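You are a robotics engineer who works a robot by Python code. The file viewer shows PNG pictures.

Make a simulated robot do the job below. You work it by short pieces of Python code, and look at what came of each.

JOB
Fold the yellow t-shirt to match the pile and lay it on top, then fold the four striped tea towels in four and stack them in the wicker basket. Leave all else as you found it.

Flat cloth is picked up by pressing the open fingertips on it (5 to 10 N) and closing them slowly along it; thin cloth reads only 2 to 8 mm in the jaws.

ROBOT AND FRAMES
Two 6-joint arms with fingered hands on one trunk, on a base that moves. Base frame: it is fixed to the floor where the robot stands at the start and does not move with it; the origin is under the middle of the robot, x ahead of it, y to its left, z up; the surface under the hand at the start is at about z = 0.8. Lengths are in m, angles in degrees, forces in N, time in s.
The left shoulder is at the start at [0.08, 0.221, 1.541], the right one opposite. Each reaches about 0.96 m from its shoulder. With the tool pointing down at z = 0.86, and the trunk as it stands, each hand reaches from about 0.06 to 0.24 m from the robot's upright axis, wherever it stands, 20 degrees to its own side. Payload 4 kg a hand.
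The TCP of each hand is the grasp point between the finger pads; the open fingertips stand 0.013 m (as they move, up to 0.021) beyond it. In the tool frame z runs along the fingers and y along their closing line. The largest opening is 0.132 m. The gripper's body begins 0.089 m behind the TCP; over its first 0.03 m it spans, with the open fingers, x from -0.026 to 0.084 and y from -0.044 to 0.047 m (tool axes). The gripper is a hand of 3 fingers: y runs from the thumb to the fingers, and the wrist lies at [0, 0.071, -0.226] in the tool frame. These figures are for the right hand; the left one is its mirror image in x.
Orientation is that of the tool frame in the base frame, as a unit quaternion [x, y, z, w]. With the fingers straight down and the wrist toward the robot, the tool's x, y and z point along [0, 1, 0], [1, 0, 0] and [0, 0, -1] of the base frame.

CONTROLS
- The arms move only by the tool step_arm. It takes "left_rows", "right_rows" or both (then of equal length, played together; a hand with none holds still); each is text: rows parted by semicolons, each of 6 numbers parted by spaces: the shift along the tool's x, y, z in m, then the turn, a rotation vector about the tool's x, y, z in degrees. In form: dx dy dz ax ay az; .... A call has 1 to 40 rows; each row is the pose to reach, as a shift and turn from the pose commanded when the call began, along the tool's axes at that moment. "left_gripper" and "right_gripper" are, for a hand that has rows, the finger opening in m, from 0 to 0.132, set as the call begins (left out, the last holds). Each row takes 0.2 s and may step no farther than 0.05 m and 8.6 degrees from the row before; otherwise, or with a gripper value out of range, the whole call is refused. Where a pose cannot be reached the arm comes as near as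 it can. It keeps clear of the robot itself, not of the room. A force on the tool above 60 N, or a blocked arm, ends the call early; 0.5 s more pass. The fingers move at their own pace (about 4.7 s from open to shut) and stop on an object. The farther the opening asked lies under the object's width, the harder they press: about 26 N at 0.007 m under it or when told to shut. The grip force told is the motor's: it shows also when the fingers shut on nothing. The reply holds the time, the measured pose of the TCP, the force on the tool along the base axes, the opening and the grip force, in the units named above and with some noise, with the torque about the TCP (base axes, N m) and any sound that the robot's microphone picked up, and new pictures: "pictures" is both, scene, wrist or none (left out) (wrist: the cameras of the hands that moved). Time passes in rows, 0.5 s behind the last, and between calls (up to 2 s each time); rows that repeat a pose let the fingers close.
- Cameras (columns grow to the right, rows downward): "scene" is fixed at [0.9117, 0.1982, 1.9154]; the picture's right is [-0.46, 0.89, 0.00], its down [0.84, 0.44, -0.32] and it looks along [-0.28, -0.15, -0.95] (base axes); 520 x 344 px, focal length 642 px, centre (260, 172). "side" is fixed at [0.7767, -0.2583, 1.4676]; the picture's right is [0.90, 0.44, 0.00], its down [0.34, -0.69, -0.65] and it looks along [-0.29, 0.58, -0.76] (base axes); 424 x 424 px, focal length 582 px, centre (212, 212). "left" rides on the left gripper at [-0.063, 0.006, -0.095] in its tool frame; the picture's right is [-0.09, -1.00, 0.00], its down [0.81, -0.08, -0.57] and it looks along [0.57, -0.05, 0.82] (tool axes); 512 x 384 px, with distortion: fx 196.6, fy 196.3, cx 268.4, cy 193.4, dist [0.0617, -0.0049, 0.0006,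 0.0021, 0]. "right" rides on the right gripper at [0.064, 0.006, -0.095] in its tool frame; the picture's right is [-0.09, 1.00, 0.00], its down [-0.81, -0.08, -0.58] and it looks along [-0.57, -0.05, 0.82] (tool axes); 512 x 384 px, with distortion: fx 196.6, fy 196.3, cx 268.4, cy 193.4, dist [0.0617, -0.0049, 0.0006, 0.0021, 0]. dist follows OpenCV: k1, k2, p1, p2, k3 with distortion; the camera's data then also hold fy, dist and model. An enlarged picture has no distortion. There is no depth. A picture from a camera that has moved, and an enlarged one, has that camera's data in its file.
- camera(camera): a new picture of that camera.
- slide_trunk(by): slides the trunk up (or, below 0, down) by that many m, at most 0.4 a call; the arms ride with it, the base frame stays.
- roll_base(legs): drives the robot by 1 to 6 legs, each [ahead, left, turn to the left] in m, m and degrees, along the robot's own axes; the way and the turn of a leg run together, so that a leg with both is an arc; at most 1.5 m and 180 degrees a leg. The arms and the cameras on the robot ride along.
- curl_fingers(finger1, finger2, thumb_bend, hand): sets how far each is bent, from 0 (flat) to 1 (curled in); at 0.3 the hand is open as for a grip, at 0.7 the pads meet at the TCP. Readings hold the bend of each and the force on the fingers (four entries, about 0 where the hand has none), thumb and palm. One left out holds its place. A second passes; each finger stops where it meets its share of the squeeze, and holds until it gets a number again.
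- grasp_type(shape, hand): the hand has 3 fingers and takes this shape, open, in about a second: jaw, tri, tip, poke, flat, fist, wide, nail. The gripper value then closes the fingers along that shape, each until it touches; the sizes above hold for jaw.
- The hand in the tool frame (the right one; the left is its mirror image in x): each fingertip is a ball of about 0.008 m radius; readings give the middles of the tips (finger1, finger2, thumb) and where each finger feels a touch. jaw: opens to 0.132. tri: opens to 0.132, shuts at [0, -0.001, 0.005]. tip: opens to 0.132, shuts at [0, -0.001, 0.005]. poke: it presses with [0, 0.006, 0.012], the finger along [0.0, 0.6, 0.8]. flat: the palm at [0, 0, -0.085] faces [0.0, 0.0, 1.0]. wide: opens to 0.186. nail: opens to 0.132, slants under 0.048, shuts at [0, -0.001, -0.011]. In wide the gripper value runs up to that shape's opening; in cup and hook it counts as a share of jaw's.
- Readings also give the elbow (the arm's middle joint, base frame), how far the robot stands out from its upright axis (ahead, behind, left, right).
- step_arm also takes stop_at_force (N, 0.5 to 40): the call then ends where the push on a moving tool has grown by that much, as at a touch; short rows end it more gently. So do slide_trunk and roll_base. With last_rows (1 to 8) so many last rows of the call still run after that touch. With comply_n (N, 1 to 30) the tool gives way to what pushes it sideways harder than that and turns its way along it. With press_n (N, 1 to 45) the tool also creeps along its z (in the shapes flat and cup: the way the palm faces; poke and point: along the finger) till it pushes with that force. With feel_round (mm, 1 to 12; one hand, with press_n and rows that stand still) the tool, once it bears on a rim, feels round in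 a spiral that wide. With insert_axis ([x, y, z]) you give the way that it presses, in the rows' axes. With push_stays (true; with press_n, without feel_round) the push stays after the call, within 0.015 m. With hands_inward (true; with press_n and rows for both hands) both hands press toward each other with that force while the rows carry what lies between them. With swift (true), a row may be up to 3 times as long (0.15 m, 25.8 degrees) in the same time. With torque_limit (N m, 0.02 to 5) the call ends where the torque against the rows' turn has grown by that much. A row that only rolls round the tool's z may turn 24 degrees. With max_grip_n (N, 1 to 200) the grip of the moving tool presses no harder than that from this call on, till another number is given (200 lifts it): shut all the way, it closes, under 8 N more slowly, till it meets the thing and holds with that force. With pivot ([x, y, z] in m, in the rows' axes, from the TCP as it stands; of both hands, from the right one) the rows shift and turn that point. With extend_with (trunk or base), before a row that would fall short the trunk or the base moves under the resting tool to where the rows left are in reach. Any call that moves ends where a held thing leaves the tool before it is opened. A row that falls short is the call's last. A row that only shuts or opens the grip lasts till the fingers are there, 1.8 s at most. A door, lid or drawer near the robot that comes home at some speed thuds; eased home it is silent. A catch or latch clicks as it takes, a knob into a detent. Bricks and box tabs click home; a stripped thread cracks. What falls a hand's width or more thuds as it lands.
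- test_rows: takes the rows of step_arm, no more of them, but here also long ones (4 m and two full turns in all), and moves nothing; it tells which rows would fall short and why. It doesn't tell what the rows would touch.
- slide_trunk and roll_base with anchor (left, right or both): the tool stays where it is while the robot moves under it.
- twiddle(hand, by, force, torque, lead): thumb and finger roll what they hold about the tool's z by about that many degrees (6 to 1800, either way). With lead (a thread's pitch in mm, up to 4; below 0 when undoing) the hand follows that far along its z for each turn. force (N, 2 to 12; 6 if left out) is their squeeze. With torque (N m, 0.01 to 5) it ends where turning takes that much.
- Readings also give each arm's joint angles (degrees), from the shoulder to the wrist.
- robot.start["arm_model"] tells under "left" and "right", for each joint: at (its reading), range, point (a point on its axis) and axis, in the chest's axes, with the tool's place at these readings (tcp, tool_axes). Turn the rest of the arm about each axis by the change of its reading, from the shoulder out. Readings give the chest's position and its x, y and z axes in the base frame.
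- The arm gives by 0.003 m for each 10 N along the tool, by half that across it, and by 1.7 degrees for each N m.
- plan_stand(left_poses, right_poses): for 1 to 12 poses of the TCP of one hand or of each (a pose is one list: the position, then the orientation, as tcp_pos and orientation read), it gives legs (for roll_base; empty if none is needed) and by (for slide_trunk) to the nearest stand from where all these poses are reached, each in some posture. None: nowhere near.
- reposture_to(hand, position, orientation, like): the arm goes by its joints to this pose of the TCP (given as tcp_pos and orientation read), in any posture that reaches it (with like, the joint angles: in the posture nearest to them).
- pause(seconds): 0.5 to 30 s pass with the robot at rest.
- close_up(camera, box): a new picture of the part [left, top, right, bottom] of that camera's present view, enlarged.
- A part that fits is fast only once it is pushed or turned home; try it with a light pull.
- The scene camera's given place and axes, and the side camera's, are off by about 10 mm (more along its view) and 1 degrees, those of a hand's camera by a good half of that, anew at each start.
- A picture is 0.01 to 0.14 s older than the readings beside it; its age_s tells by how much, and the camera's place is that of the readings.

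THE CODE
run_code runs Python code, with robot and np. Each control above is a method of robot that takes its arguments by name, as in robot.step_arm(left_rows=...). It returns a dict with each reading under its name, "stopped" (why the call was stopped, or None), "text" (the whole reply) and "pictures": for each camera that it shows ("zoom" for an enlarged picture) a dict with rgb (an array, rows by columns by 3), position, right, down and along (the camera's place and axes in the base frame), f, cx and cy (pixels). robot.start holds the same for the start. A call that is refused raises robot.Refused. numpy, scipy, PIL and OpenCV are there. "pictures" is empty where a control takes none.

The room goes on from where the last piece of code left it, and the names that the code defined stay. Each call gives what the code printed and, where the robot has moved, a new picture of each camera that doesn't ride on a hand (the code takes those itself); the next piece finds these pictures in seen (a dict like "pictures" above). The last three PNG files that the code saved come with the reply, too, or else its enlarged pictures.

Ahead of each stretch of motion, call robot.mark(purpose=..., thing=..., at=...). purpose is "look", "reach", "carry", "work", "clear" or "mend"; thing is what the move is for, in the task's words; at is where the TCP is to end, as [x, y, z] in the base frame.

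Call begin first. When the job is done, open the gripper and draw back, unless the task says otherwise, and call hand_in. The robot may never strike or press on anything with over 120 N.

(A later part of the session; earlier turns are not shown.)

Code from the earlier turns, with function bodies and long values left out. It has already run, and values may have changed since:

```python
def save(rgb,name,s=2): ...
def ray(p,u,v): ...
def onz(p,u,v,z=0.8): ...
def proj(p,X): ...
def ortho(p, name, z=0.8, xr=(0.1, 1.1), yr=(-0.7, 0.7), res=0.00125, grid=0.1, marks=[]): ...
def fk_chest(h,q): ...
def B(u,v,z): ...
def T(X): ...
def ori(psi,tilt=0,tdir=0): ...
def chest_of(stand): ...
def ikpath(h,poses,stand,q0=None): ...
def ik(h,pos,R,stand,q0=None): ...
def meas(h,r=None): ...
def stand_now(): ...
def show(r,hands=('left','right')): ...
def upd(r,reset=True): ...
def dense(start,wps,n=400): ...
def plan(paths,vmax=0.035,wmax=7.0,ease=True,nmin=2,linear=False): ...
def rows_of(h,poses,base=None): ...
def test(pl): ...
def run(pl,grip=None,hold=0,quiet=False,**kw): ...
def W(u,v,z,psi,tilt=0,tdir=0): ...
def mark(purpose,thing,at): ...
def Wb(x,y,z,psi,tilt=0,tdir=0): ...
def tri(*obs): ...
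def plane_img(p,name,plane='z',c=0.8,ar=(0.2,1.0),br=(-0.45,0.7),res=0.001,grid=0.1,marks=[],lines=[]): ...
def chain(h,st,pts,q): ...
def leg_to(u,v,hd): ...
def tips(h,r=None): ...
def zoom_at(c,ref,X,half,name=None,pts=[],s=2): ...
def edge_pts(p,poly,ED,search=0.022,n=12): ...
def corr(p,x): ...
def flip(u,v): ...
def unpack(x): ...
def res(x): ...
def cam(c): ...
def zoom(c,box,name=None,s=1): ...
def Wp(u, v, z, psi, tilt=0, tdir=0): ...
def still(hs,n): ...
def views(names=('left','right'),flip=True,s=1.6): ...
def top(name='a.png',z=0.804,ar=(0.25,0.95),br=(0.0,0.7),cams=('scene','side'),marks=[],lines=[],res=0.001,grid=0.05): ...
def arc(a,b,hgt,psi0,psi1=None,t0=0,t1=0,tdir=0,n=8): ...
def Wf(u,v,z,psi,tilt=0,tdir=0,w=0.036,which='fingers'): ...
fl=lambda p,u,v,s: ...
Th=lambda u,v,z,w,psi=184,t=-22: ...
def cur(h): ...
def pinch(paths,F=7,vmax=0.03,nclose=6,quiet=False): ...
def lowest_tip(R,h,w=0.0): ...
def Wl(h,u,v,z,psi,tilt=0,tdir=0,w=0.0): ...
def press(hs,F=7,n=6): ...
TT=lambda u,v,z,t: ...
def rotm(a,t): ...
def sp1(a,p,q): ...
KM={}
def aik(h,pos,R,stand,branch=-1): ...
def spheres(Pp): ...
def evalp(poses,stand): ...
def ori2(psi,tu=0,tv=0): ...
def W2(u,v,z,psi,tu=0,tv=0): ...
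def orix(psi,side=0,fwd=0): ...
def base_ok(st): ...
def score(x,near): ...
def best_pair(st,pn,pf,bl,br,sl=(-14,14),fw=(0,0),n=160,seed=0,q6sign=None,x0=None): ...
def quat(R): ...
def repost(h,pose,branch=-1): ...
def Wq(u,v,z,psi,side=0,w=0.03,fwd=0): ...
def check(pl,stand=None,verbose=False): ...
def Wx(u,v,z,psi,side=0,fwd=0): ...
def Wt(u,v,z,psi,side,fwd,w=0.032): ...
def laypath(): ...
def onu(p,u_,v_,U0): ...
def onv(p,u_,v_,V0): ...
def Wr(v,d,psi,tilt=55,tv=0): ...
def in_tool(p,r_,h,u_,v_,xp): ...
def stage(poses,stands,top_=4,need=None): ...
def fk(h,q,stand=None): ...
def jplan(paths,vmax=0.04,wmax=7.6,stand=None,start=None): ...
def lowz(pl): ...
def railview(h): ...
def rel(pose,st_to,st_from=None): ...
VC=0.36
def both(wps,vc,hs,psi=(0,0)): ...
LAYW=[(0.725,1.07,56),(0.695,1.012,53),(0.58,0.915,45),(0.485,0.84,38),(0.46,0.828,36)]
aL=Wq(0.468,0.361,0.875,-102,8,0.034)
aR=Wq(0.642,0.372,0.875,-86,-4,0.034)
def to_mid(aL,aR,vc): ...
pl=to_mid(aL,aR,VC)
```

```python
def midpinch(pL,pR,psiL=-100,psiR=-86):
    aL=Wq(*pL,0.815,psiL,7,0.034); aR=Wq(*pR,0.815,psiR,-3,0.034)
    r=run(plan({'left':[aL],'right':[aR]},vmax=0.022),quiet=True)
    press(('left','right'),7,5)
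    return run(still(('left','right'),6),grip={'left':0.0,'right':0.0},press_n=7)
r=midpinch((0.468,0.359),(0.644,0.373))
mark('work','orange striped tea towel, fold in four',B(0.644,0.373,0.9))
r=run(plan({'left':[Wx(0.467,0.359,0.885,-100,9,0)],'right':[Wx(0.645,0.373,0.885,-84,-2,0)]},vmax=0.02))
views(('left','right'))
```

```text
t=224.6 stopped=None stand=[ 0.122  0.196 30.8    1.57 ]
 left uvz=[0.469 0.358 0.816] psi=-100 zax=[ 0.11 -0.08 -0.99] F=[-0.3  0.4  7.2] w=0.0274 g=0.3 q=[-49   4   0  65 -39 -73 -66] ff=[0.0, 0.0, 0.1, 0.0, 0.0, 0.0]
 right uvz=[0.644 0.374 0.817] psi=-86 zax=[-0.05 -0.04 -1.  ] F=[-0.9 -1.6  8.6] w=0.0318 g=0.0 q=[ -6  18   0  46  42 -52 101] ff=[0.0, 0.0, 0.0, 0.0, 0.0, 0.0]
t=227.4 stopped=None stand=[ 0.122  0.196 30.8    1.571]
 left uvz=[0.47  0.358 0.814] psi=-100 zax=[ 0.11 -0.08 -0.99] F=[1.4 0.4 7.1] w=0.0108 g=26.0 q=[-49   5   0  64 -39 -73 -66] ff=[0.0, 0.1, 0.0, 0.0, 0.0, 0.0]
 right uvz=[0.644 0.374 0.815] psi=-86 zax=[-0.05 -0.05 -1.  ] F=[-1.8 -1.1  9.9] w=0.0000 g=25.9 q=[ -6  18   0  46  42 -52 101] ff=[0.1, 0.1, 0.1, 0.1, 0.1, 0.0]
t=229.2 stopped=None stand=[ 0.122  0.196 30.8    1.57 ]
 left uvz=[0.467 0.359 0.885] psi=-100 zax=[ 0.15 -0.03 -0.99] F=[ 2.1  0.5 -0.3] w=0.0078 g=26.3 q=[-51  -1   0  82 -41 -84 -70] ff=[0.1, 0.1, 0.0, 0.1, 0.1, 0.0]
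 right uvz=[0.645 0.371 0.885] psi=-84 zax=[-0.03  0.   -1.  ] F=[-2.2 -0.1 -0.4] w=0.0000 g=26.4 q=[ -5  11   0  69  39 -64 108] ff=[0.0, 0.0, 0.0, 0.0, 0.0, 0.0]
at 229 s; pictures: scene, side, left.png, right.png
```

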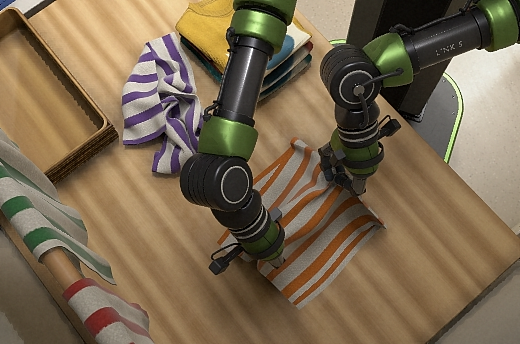

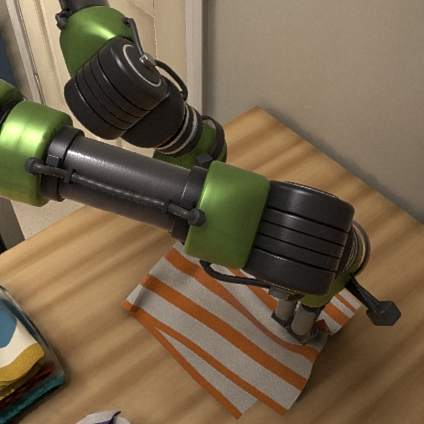

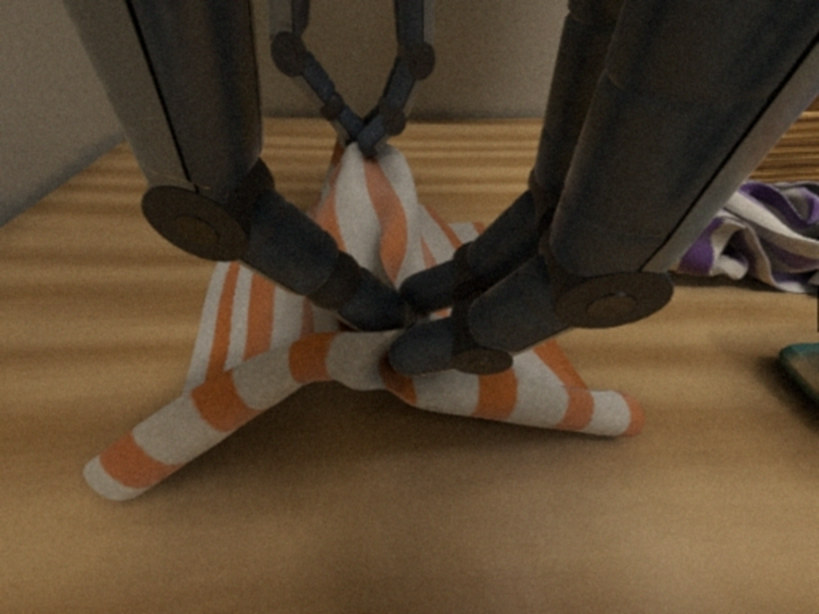

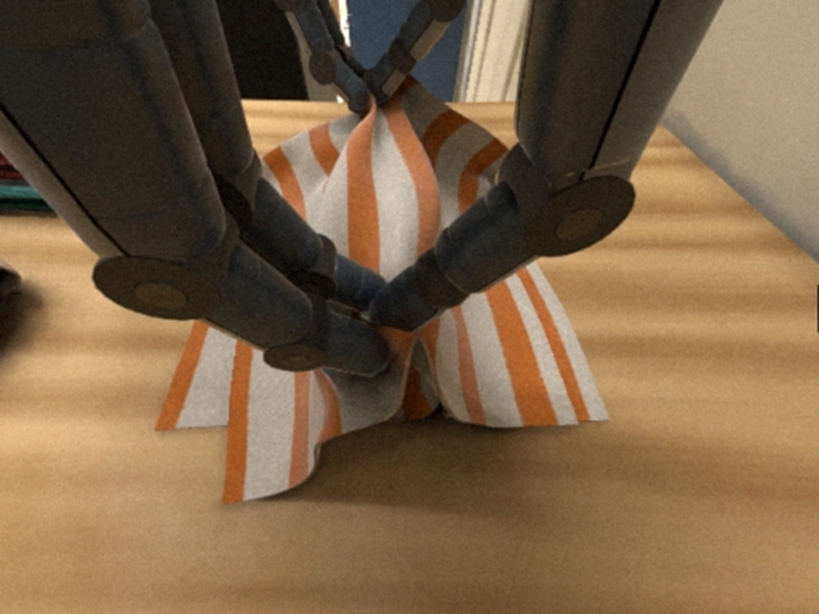

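```python
top('a.png',ar=(0.35,0.8),br=(0.1,0.6),res=0.0007,cams=('scene','right'))
p=zoom('right',[150,40,400,200]); save(p['rgb'][::-1,::-1],'b.png',2.2)
p=zoom('left',[100,50,470,230]); save(p['rgb'][::-1,::-1],'c.png',2.2)
```

```text
at 229 s; pictures: a.png, b.png, c.png
```

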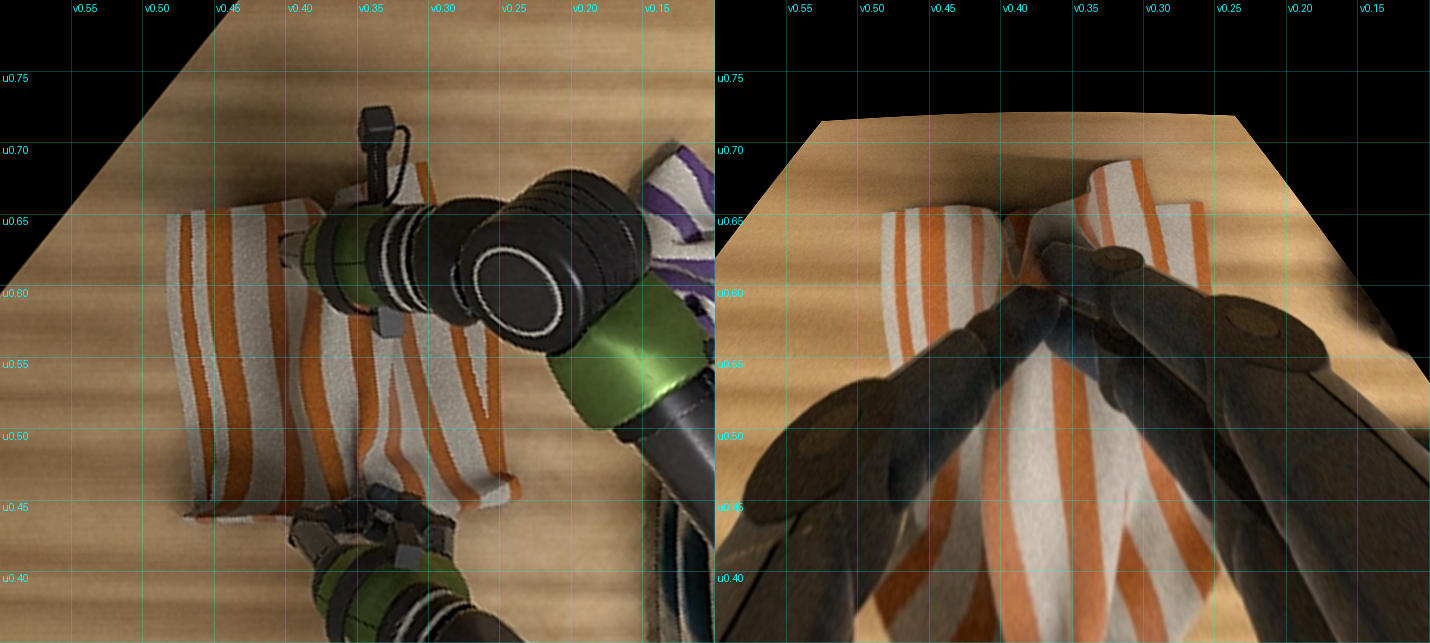

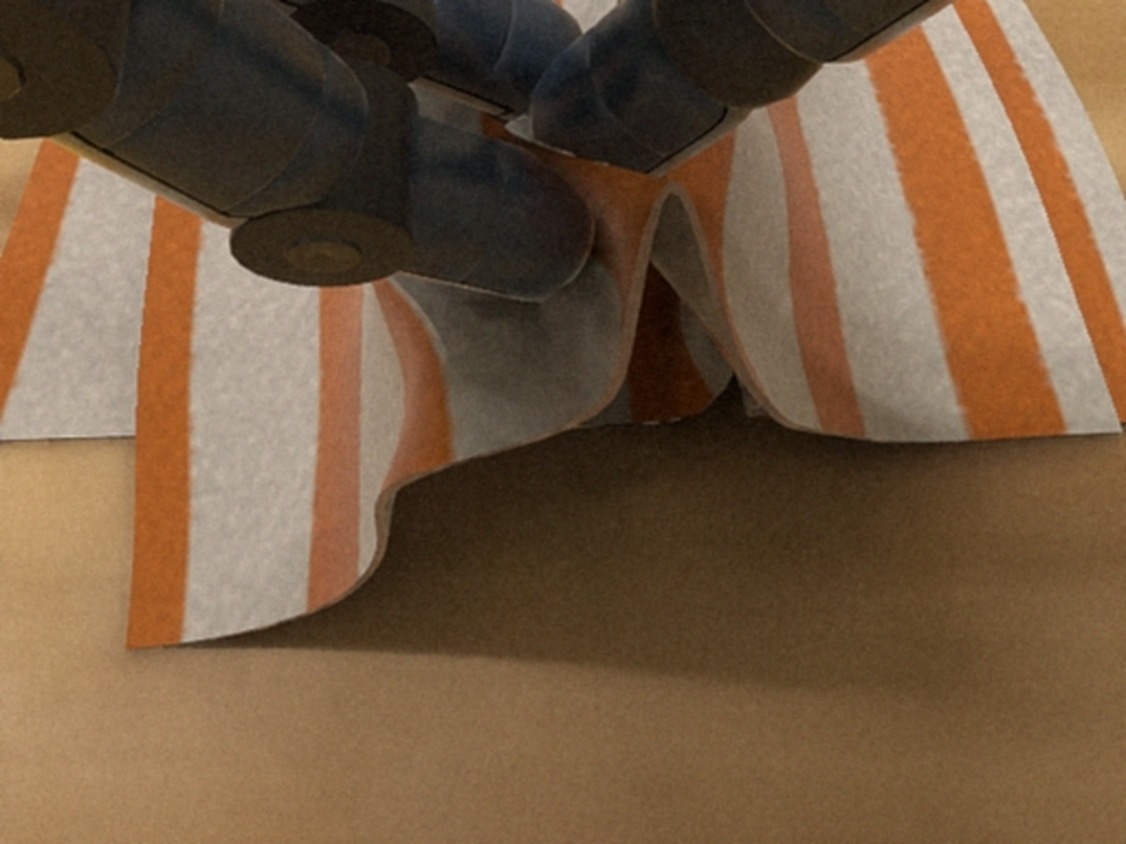

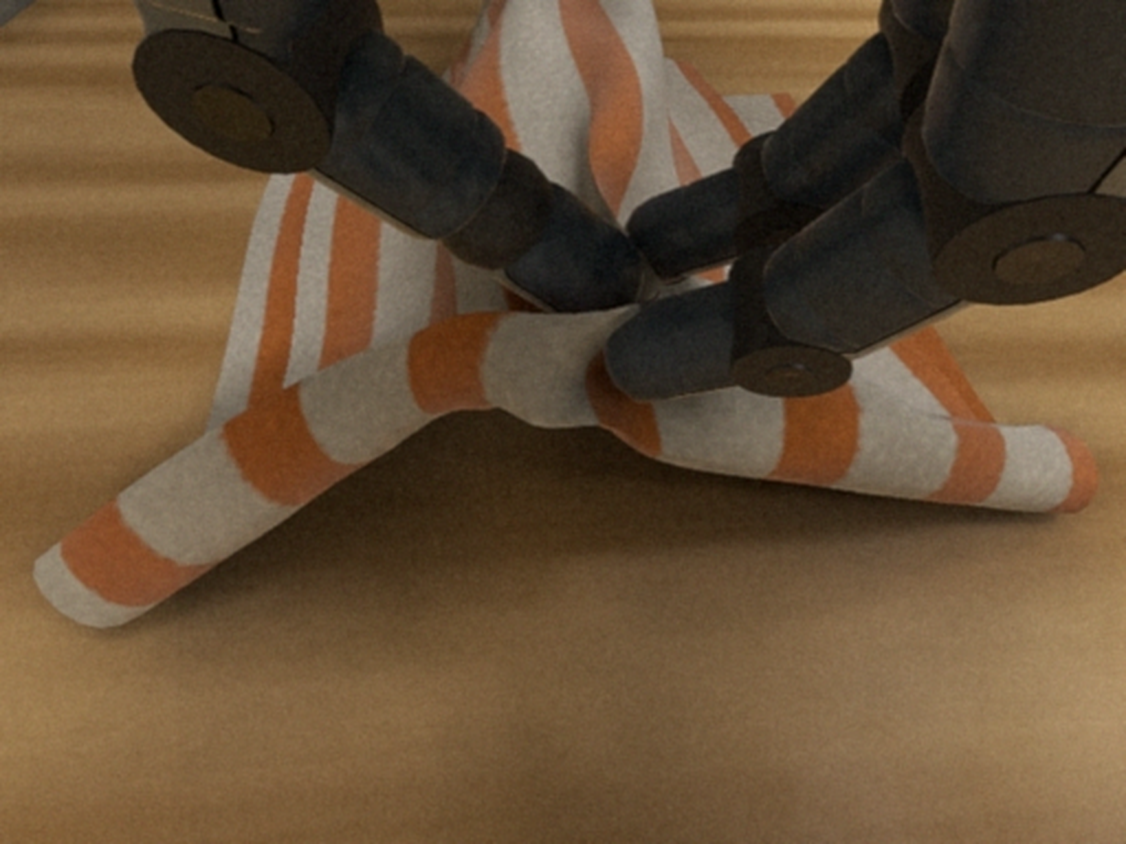

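```python
mark('mend','orange striped tea towel',B(0.644,0.373,0.816))
r=run(plan({'left':[Wq(0.470,0.358,0.822,-100,7,0.034)],'right':[Wq(0.640,0.372,0.822,-86,-3,0.034)]},vmax=0.012))
views(('left','right'))
top('a.png',ar=(0.35,0.8),br=(0.1,0.6),res=0.0007,cams=('scene','side'))
```

```text
t=231.2 stopped=None stand=[ 0.122  0.196 30.8    1.57 ]
 left uvz=[0.47  0.358 0.827] psi=-100 zax=[ 0.1  -0.07 -0.99] F=[-0.   0.3  0.7] w=0.0077 g=26.3 q=[-49   4   0  68 -39 -75 -68] ff=[0.0, 0.0, 0.0, 0.0, 0.0, 0.1]
 right uvz=[0.64  0.373 0.827] psi=-86 zax=[-0.05 -0.04 -1.  ] F=[ 0.6 -0.2 -0.3] w=0.0000 g=25.8 q=[ -6  16   0  52  41 -55 104] ff=[0.1, 0.1, 0.0, 0.1, 0.1, 0.0]
at 231 s; pictures: scene, side, left.png, right.png, a.png
```

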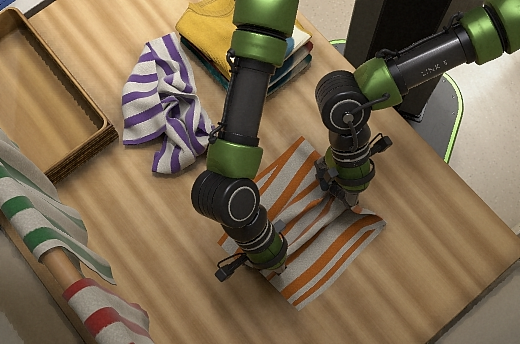

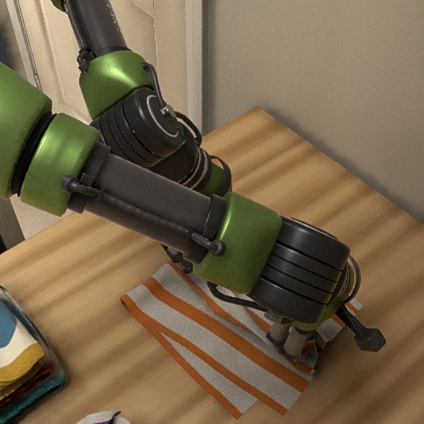

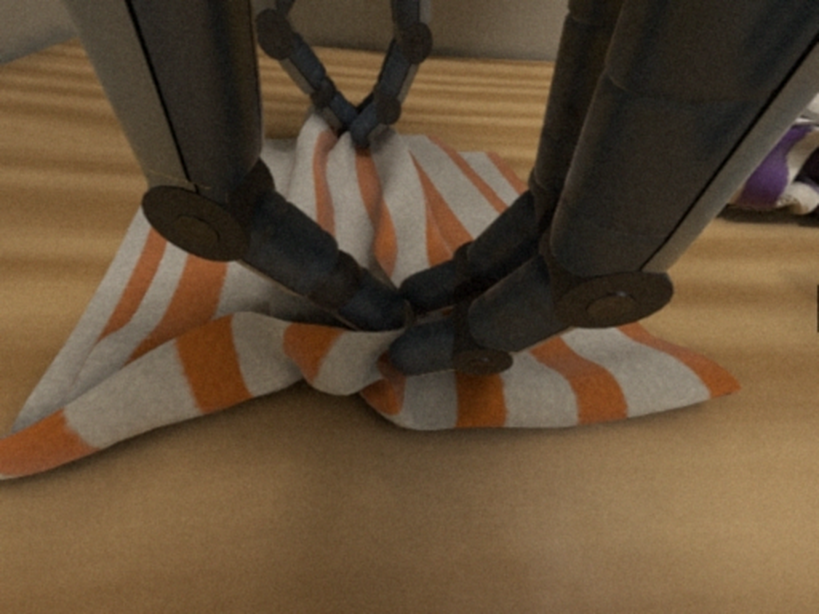

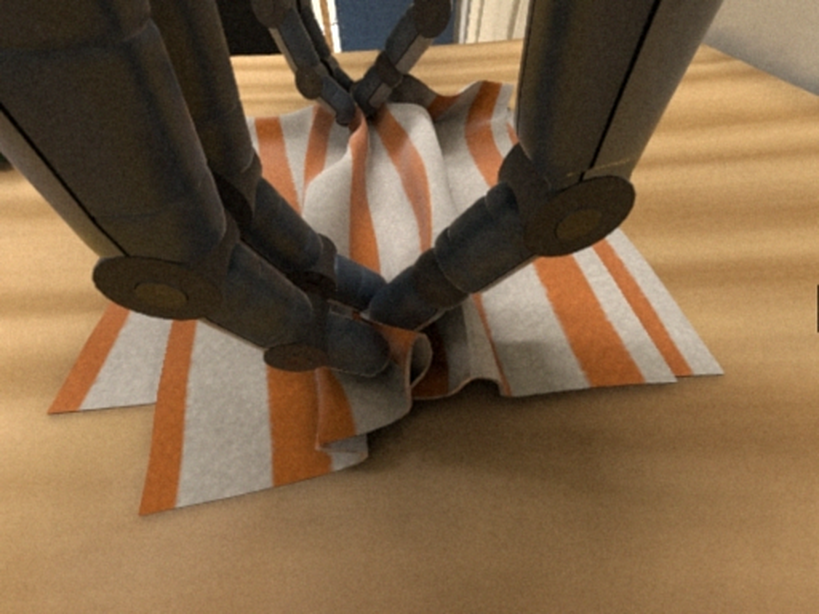

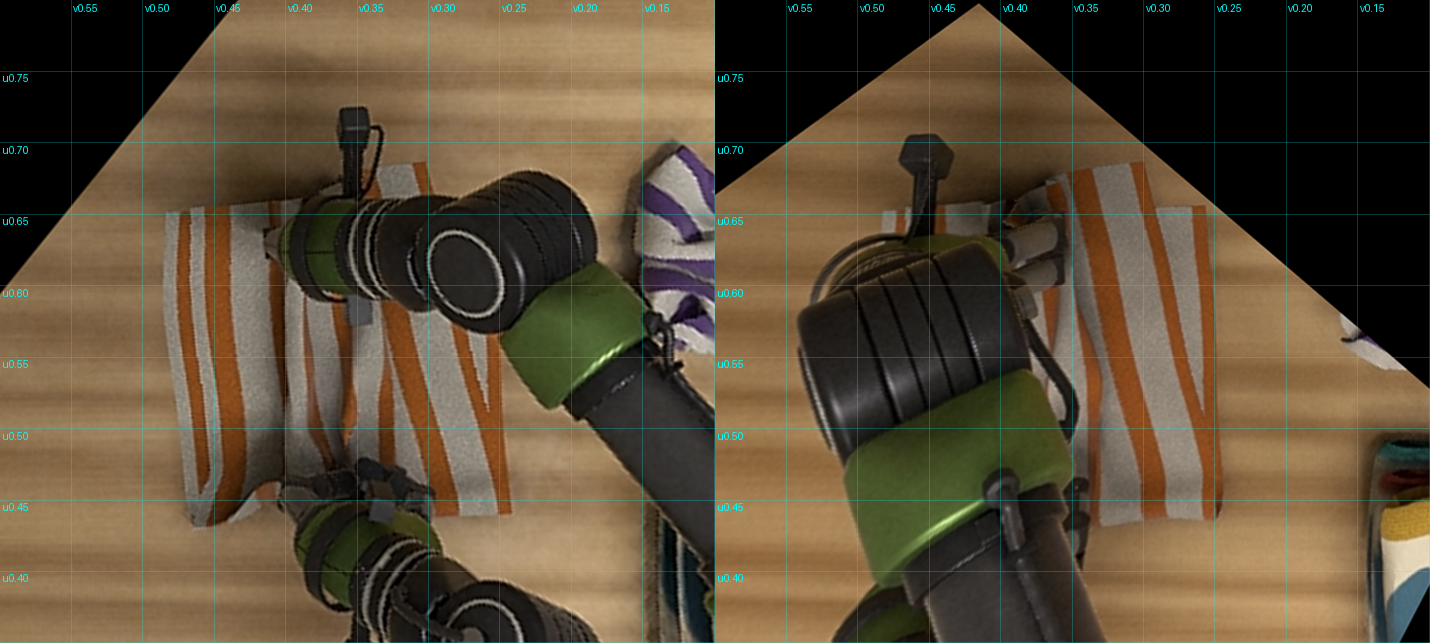

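```python
def spread(pL,pR,w0=0.08,psiL=-98,psiR=-86,zup=0.848,nopen=14,F=5):
    r=run(plan({'left':[Wq(*pL,zup,psiL,5,w0)],'right':[Wq(*pR,zup,psiR,-2,w0)]},nmin=nopen,ease=False),grip={'left':w0,'right':w0},quiet=True)
    r=run(plan({'left':[Wq(*pL,0.814,psiL,5,w0)],'right':[Wq(*pR,0.814,psiR,-2,w0)]},vmax=0.02),quiet=True)
    press(('left','right'),F,4)
    return run(still(('left','right'),int((0.132-w0)/0.028/0.2)+1),grip={'left':0.132,'right':0.132},press_n=F)
r=spread((0.472,0.362),(0.63,0.372))
views(('left','right'))
top('a.png',ar=(0.35,0.8),br=(0.1,0.6),res=0.0007,cams=('scene','right'))
```

```text
t=238.2 stopped=None stand=[ 0.122  0.196 30.8    1.571]
 left uvz=[0.472 0.362 0.817] psi=-98 zax=[ 0.08 -0.04 -1.  ] F=[-0.4 -0.3  4.9] w=0.0801 g=0.0 q=[-50   7   0  62 -40 -76 -65] ff=[0.0, 0.0, 0.0, 0.0, 0.0, 0.0]
 right uvz=[0.63  0.372 0.817] psi=-86 zax=[-0.03 -0.01 -1.  ] F=[-0.1 -1.5  5.4] w=0.0798 g=0.1 q=[ -6  14   0  52  44 -52 100] ff=[0.0, 0.2, 0.0, 0.0, 0.0, 0.1]
t=241.5 stopped=None stand=[ 0.122  0.196 30.8    1.57 ]
 left uvz=[0.473 0.362 0.817] psi=-98 zax=[ 0.08 -0.03 -1.  ] F=[0.4 0.9 5.1] w=0.1320 g=0.1 q=[-50   7   0  62 -40 -76 -65] ff=[0.1, 0.0, 0.0, 0.1, 0.1, 0.0]
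 right uvz=[0.63  0.374 0.816] psi=-86 zax=[-0.03  0.   -1.  ] F=[0.6 1.1 5.9] w=0.1312 g=0.1 q=[ -6  14   0  52  44 -52 100] ff=[0.0, 0.0, 0.0, 0.0, 0.0, 0.0]
at 242 s; pictures: scene, side, left.png, right.png, a.png
```

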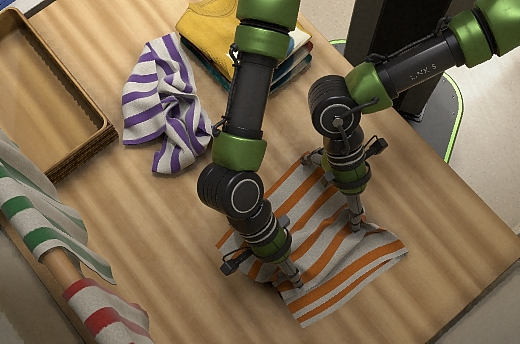

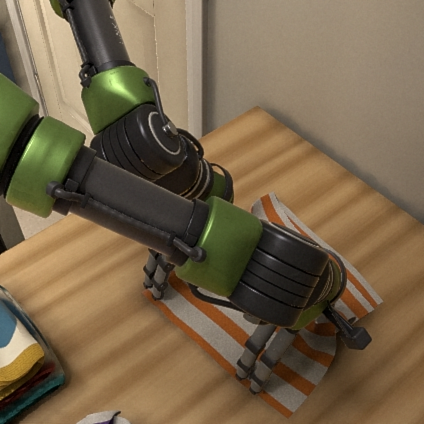

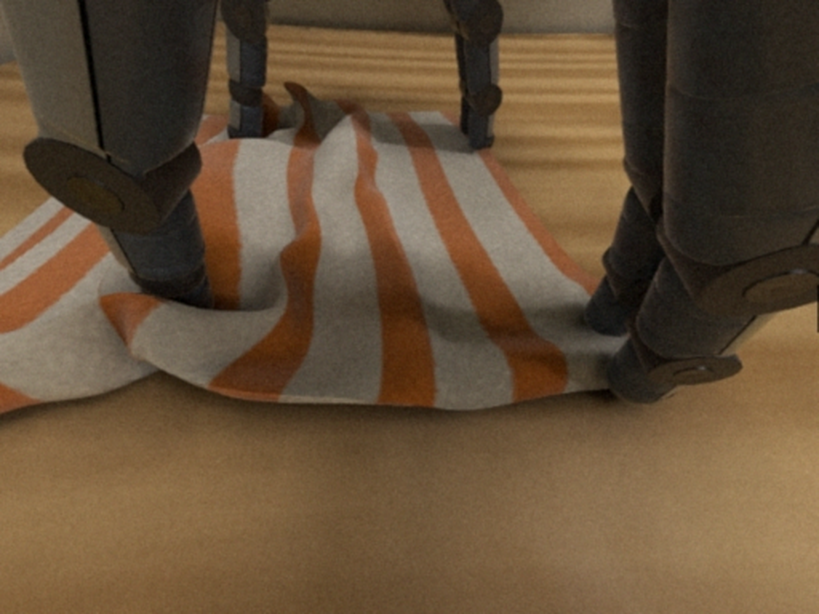

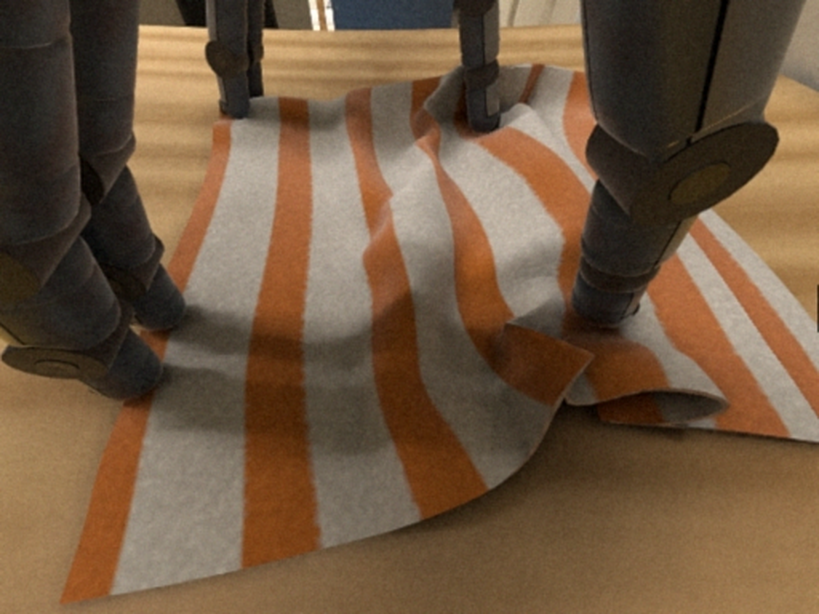

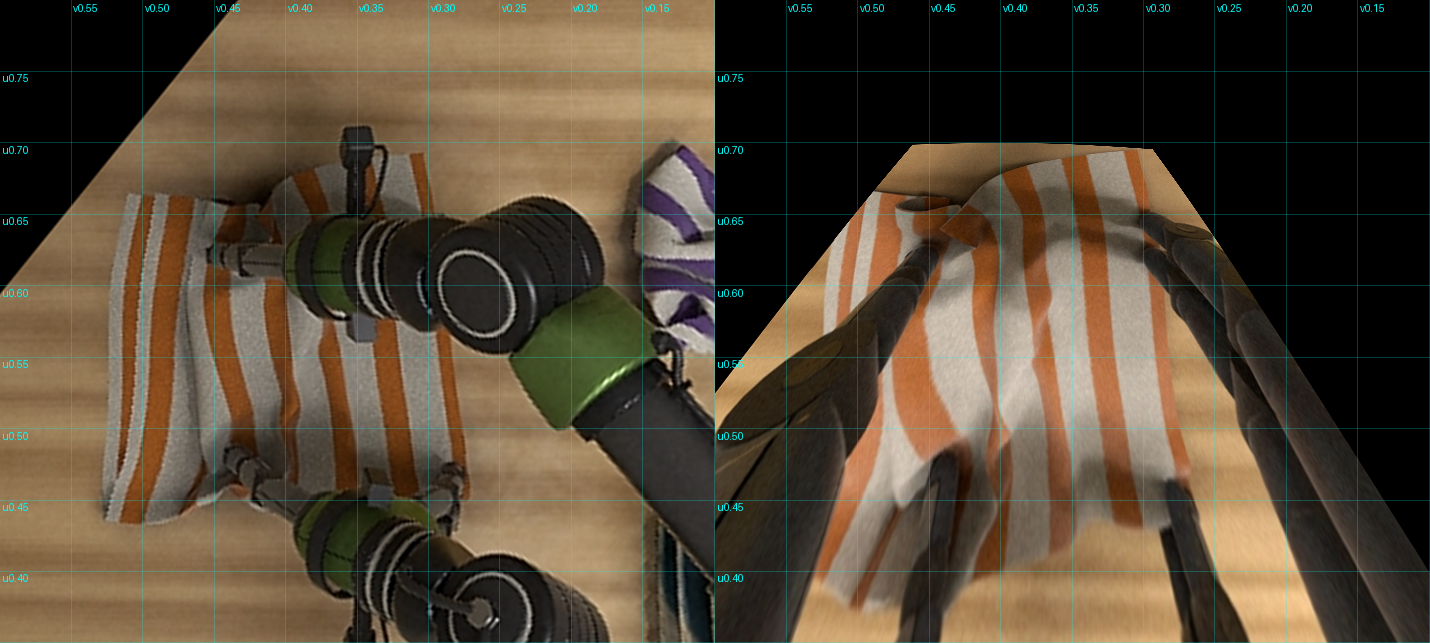

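```python
top('a.png',z=0.806,ar=(0.3,0.85),br=(0.12,0.66))
views()
p=cam('scene')
from PIL import Image
Image.fromarray(p['rgb']).resize((1040,688)).save('sc.png')
```

```text
at 242 s; pictures: left.png, right.png, sc.png
```

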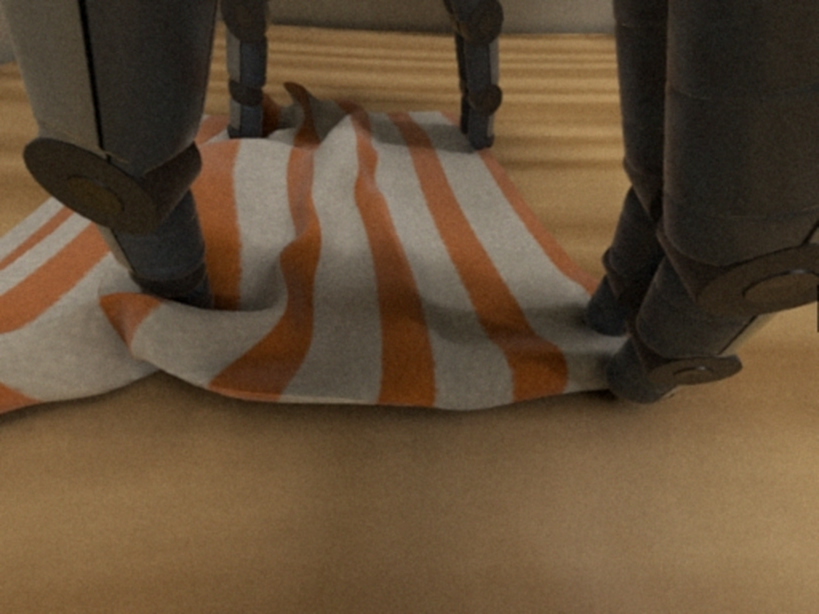

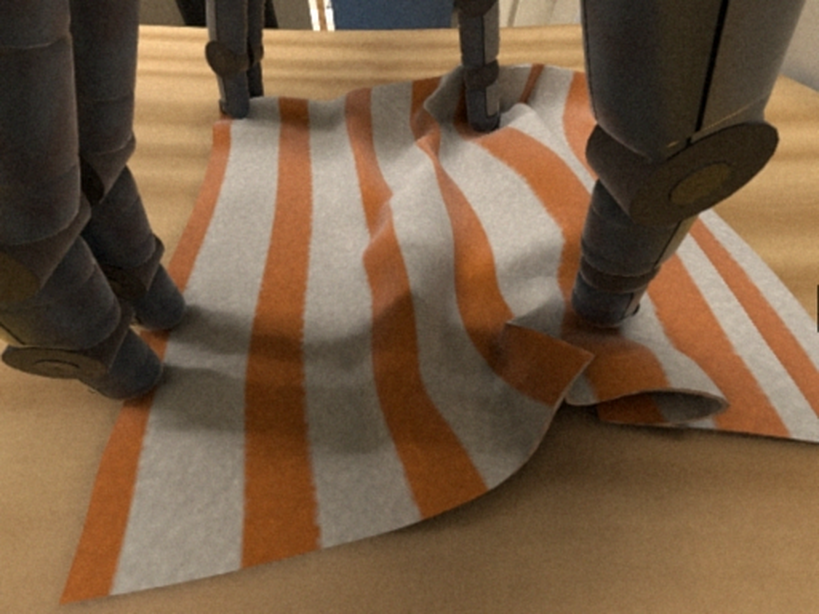

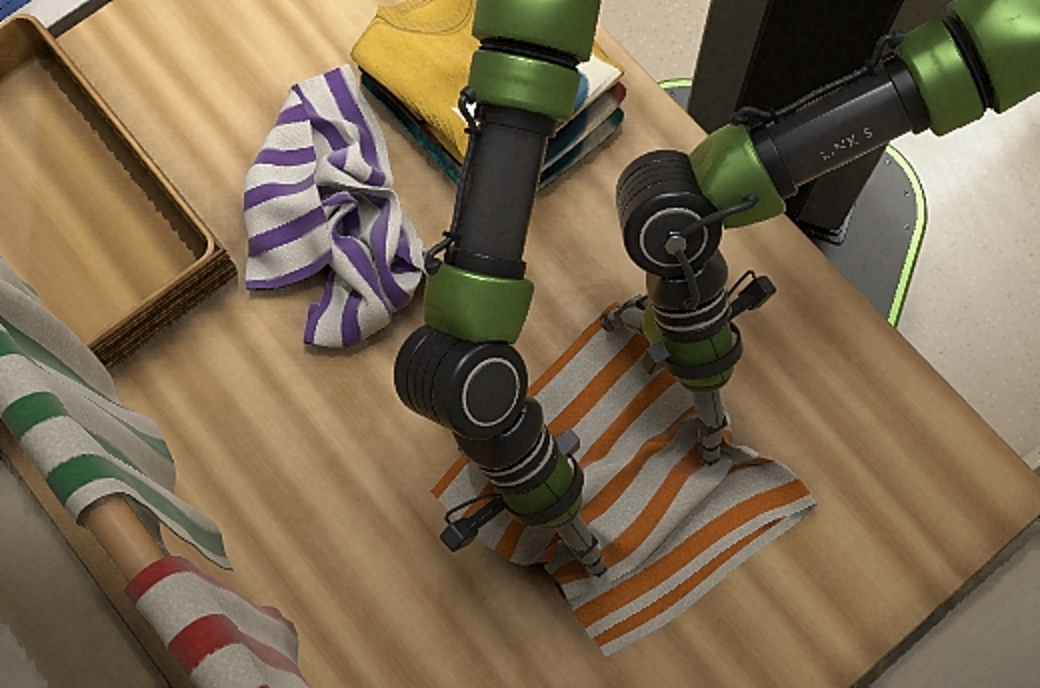

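```python
top('a.png',z=0.806,ar=(0.3,0.85),br=(0.12,0.66))
```

```text
at 242 s; pictures: a.png
```

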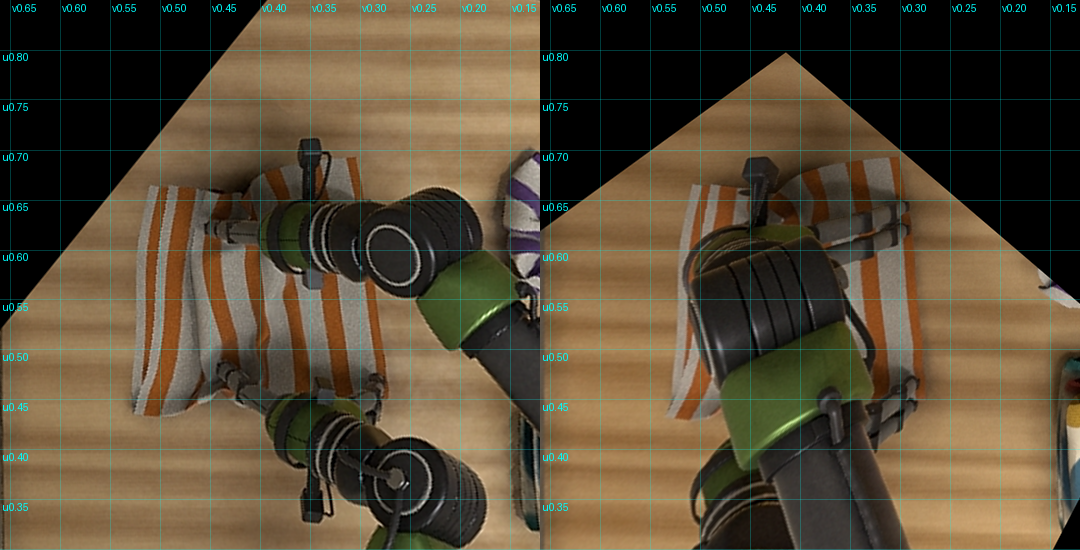

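```python
import os,time
print(os.getcwd(), sorted([(round(time.time()-os.path.getmtime(f)),f) for f in os.listdir('.') if f.endswith('png')]))
zoom('scene',(200,140,420,340),'z1.png',2)
zoom('right',(60,0,512,200),'z2.png',2)
zoom('side',(100,20,330,250),'z3.png',2)
```

```text
/workdir/runs/start0 [(97, 'a.png'), (107, 'right.png'), (107, 'sc.png'), (108, 'left.png'), (304, 'c.png'), (305, 'b.png'), (2433, 'z.png'), (3476, 'z2.png'), (3477, 'z1.png'), (3764, 'z3.png'), (3783, 'o_side.png'), (3783, 'side.png'), (3784, 'o_scene.png'), (3806, 'scene.png')]
at 242 s; pictures: z1.png, z2.png, z3.png
```

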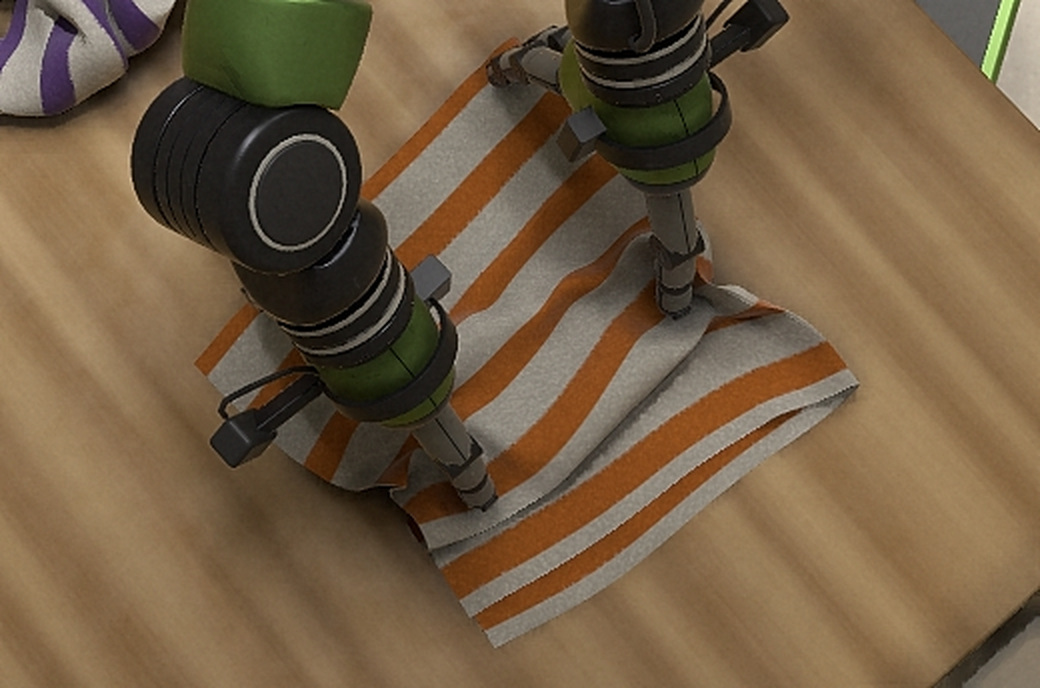

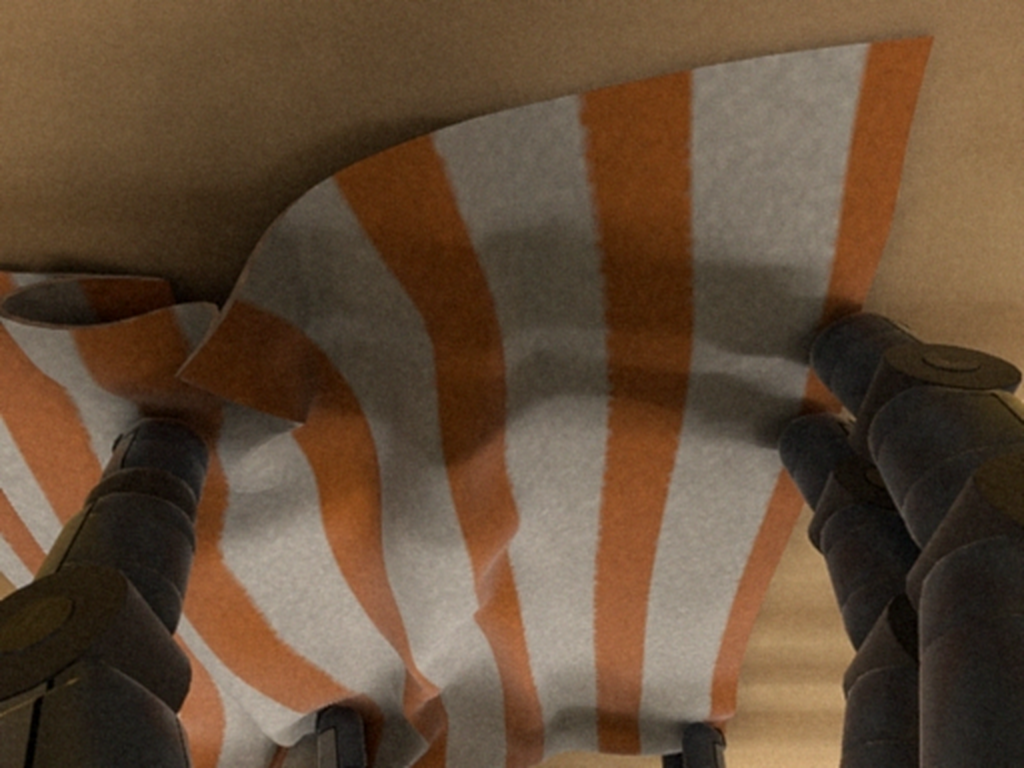

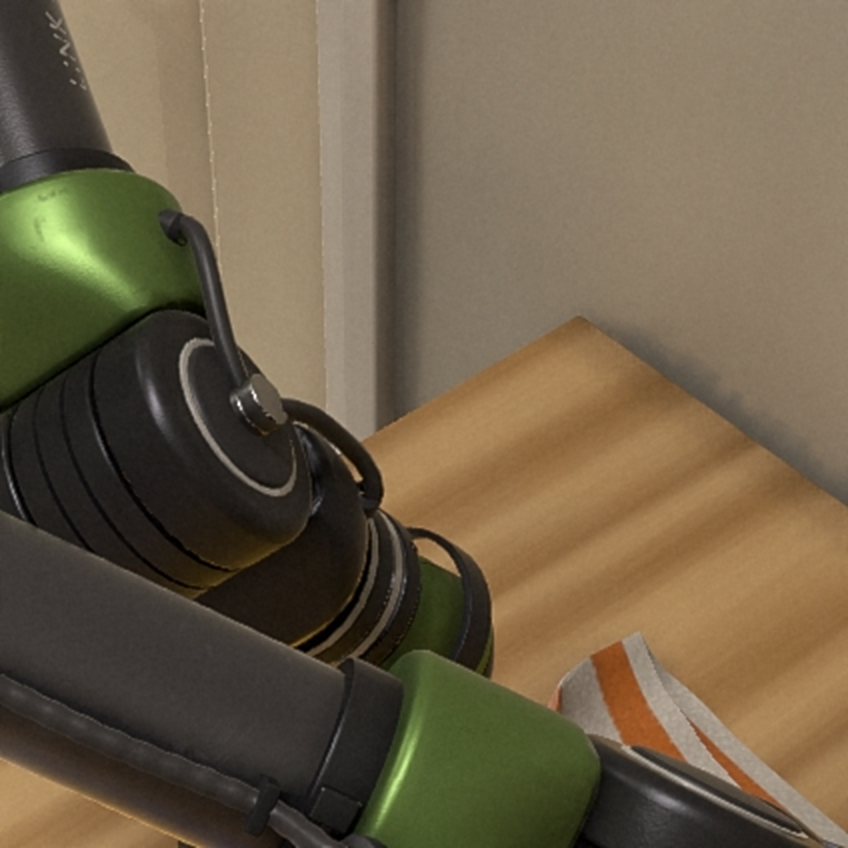

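```python
st=stand_now(); print(np.round(st,3))
for h,(u,v) in (('left',(0.45,0.495)),('right',(0.463,0.303))):
    for zc in (1.57,1.5,1.65):
        s=(st[0],st[1],st[2],zc); row=[]
        for psi in (-200,-180,-160,-140,-40,-20,0,20,40):
            best=(-99,)
            for side in (-20,-10,0,10,20):
                q,m_,_=aik(h,*Wq(u,v,0.812,psi,side,0.04),s)
                if m_>best[0]: best=(round(m_),side,int(q[4]),int(q[5]),int(q[6]))
            row.append((psi,best))
        print(h,zc,row)
print(KM['left']['rng'])
top('a.png',z=0.808,ar=(0.38,0.72),br=(0.2,0.58),cams=('scene','left'),res=0.0006)
```

```text
[ 0.122  0.196 30.8    1.57 ]
left 1.57 [(-200, (48, 10, 38, -52, 124)), (-180, (30, 20, 39, -48, 142)), (-160, (29, -20, -39, -47, -142)), (-140, (47, -10, -37, -51, -124)), (-40, (25, 20, -33, -89, -21)), (-20, (18, 20, -24, -97, -5)), (0, (14, 20, -14, -100, 11)), (20, (14, 20, -3, -100, 27)), (40, (18, -20, 24, -97, 4))]
left 1.5 [(-200, (39, 0, 27, -53, 133)), (-180, (20, 20, 33, -58, 151)), (-160, (19, -20, -33, -58, -152)), (-140, (38, -10, -32, -62, -133)), (-40, (14, 20, -33, -100, -28)), (-20, (5, 20, -26, -109, -11)), (0, (0, 20, -15, -115, 7)), (20, (0, -20, 15, -115, -7)), (40, (5, -20, 25, -109, 10))]
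left 1.65 [(-200, (32, -10, 31, -19, 120)), (-180, (28, 0, 27, -17, 144)), (-160, (27, -10, -45, -25, -128)), (-140, (32, 10, -30, -19, -121)), (-40, (11, 20, -35, -70, -8)), (-20, (-6, 20, -25, -71, 6)), (0, (-8, 10, -10, -78, 5)), (20, (-8, -10, 9, -78, -5)), (40, (-6, -10, 20, -74, 5))]
right 1.57 [(-200, (49, -10, -40, -65, -71)), (-180, (53, 0, -41, -62, -92)), (-160, (56, 10, -39, -58, -114)), (-140, (40, 20, -41, -55, -132)), (-40, (48, 20, 42, -58, 59)), (-20, (40, 20, 40, -74, 41)), (0, (27, 20, 34, -87, 25)), (20, (17, 20, 26, -97, 9)), (40, (11, 20, 17, -103, -6))]
right 1.5 [(-200, (43, -20, -37, -64, -72)), (-180, (46, -10, -33, -60, -99)), (-160, (48, 0, -32, -57, -120)), (-140, (31, 20, -36, -65, -141)), (-40, (44, 20, 38, -67, 68)), (-20, (31, 20, 39, -83, 48)), (0, (17, 20, 35, -97, 31)), (20, (6, 20, 28, -108, 15)), (40, (-1, 20, 18, -115, -2))]
right 1.65 [(-200, (45, -20, -51, -45, -49)), (-180, (46, -20, -49, -27, -73)), (-160, (45, -10, -39, -25, -104)), (-140, (44, 0, -38, -22, -125)), (-40, (44, 20, 50, -48, 46)), (-20, (41, 20, 44, -63, 30)), (0, (36, 20, 36, -74, 15)), (20, (30, 20, 26, -81, 1)), (40, (22, 10, 13, -86, 0))]
[[-107.  107.]
 [ -66.  124.]
 [   0.    0.]
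 [   2.  147.]
 [-164.  164.]
 [-115.  115.]
 [-172.  172.]]
at 242 s; pictures: a.png
```

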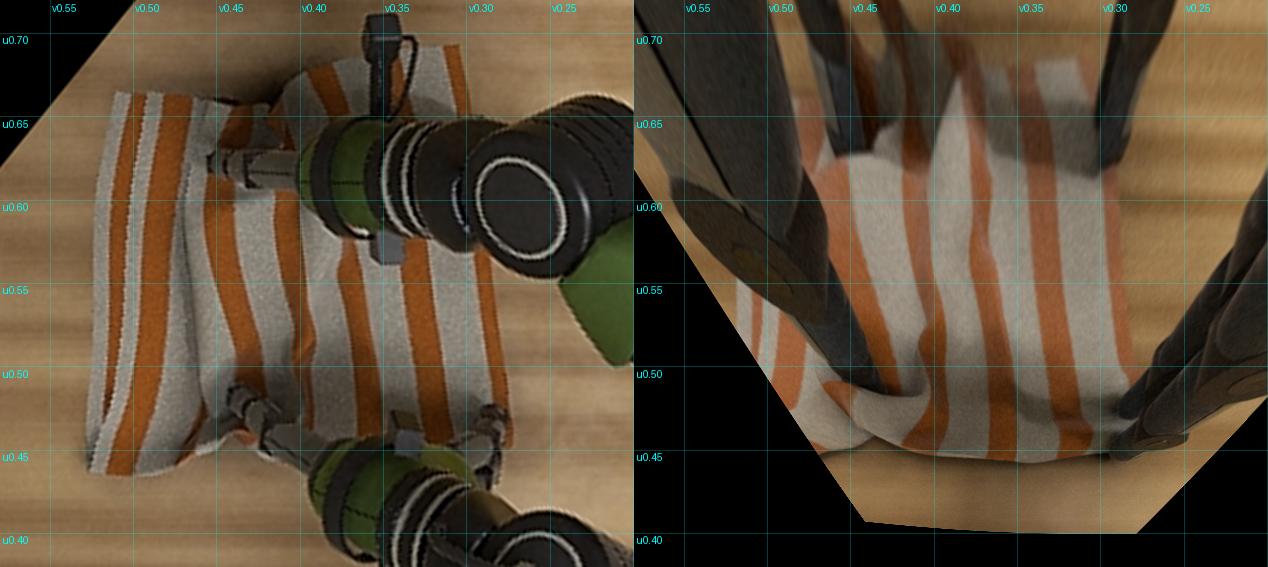

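```python
W0=0.04
hL=Wq(0.453,0.498,0.85,0,8,W0); hR=Wq(0.466,0.302,0.85,0,5,W0)
cl,cr=cur('left'),cur('right')
up=lambda p,dz:(p[0]+np.array([0,0,dz]),p[1])
pl=plan({'left':[up(cl,0.035),Wq(0.45,0.44,0.88,-55,10,W0),hL],'right':[up(cr,0.035),Wq(0.56,0.31,0.885,-45,4,W0),hR]},wmax=7.4)
check(pl); test(pl); print(lowz(pl))
```

```text
rows 17 joint margin 4, arm gap 0.008, wall gap 0.127, largest joint step 7
every row is in reach
left fingertips at the last pose, as now bent (base frame): [[0.676, 0.24, 0.85], [0.685, 0.262, 0.853], [0.545, 0.31, 0.844]]
right fingertips at the last pose, as now bent (base frame): [[0.62, 0.076, 0.854], [0.611, 0.054, 0.853], [0.478, 0.123, 0.847]]
{'left': (np.float64(0.829), np.float64(0.473)), 'right': (np.float64(0.828), np.float64(0.63))}
at 242 s; pictures: scene, side
```

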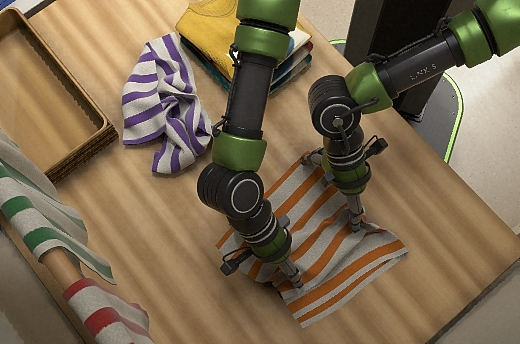

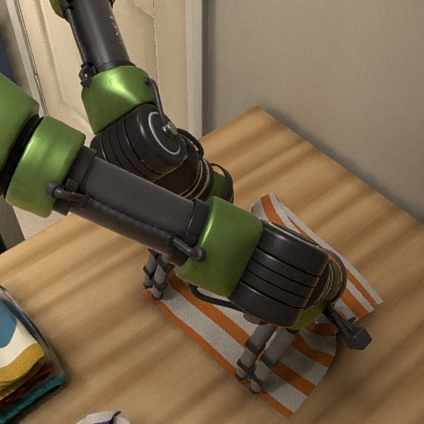

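```python
hL=Wq(0.453,0.498,0.85,-5,10,W0)
pl=plan({'left':[up(cl,0.035),Wq(0.45,0.44,0.88,-55,10,W0),hL],'right':[up(cr,0.035),Wq(0.56,0.31,0.885,-45,4,W0),hR]},wmax=7.4)
check(pl)
mark('mend','orange tea towel',hL[0])
r=run(pl,grip={'left':W0,'right':W0})
views()
top('a.png',z=0.808,ar=(0.38,0.72),br=(0.2,0.58),cams=('scene','left','right'),res=0.0008)
```

```text
rows 16 joint margin 5, arm gap 0.008, wall gap 0.133, largest joint step 7
t=245.4 stopped=None stand=[ 0.122  0.196 30.8    1.57 ]
 left uvz=[0.453 0.498 0.853] psi=-5 zax=[ 0.08  0.16 -0.98] F=[-0.5 -0.3  1. ] w=0.0395 g=0.1 q=[ -27   11    0   63  -14 -109   -6] ff=[0.0, 0.0, 0.0, 0.0, 0.0, 0.0]
 right uvz=[0.466 0.301 0.855] psi=0 zax=[ 0.05  0.07 -1.  ] F=[ 0.2 -0.5 -0.3] w=0.0405 g=0.0 q=[ -16   -6    0   83   29 -101   46] ff=[0.1, 0.1, 0.0, 0.1, 0.0, 0.0]
code9:13: RuntimeWarning: overflow encountered in cast
  uv=proj(p,X@RT.T).astype(np.float32)
at 245 s; pictures: scene, side, left.png, right.png, a.png
```

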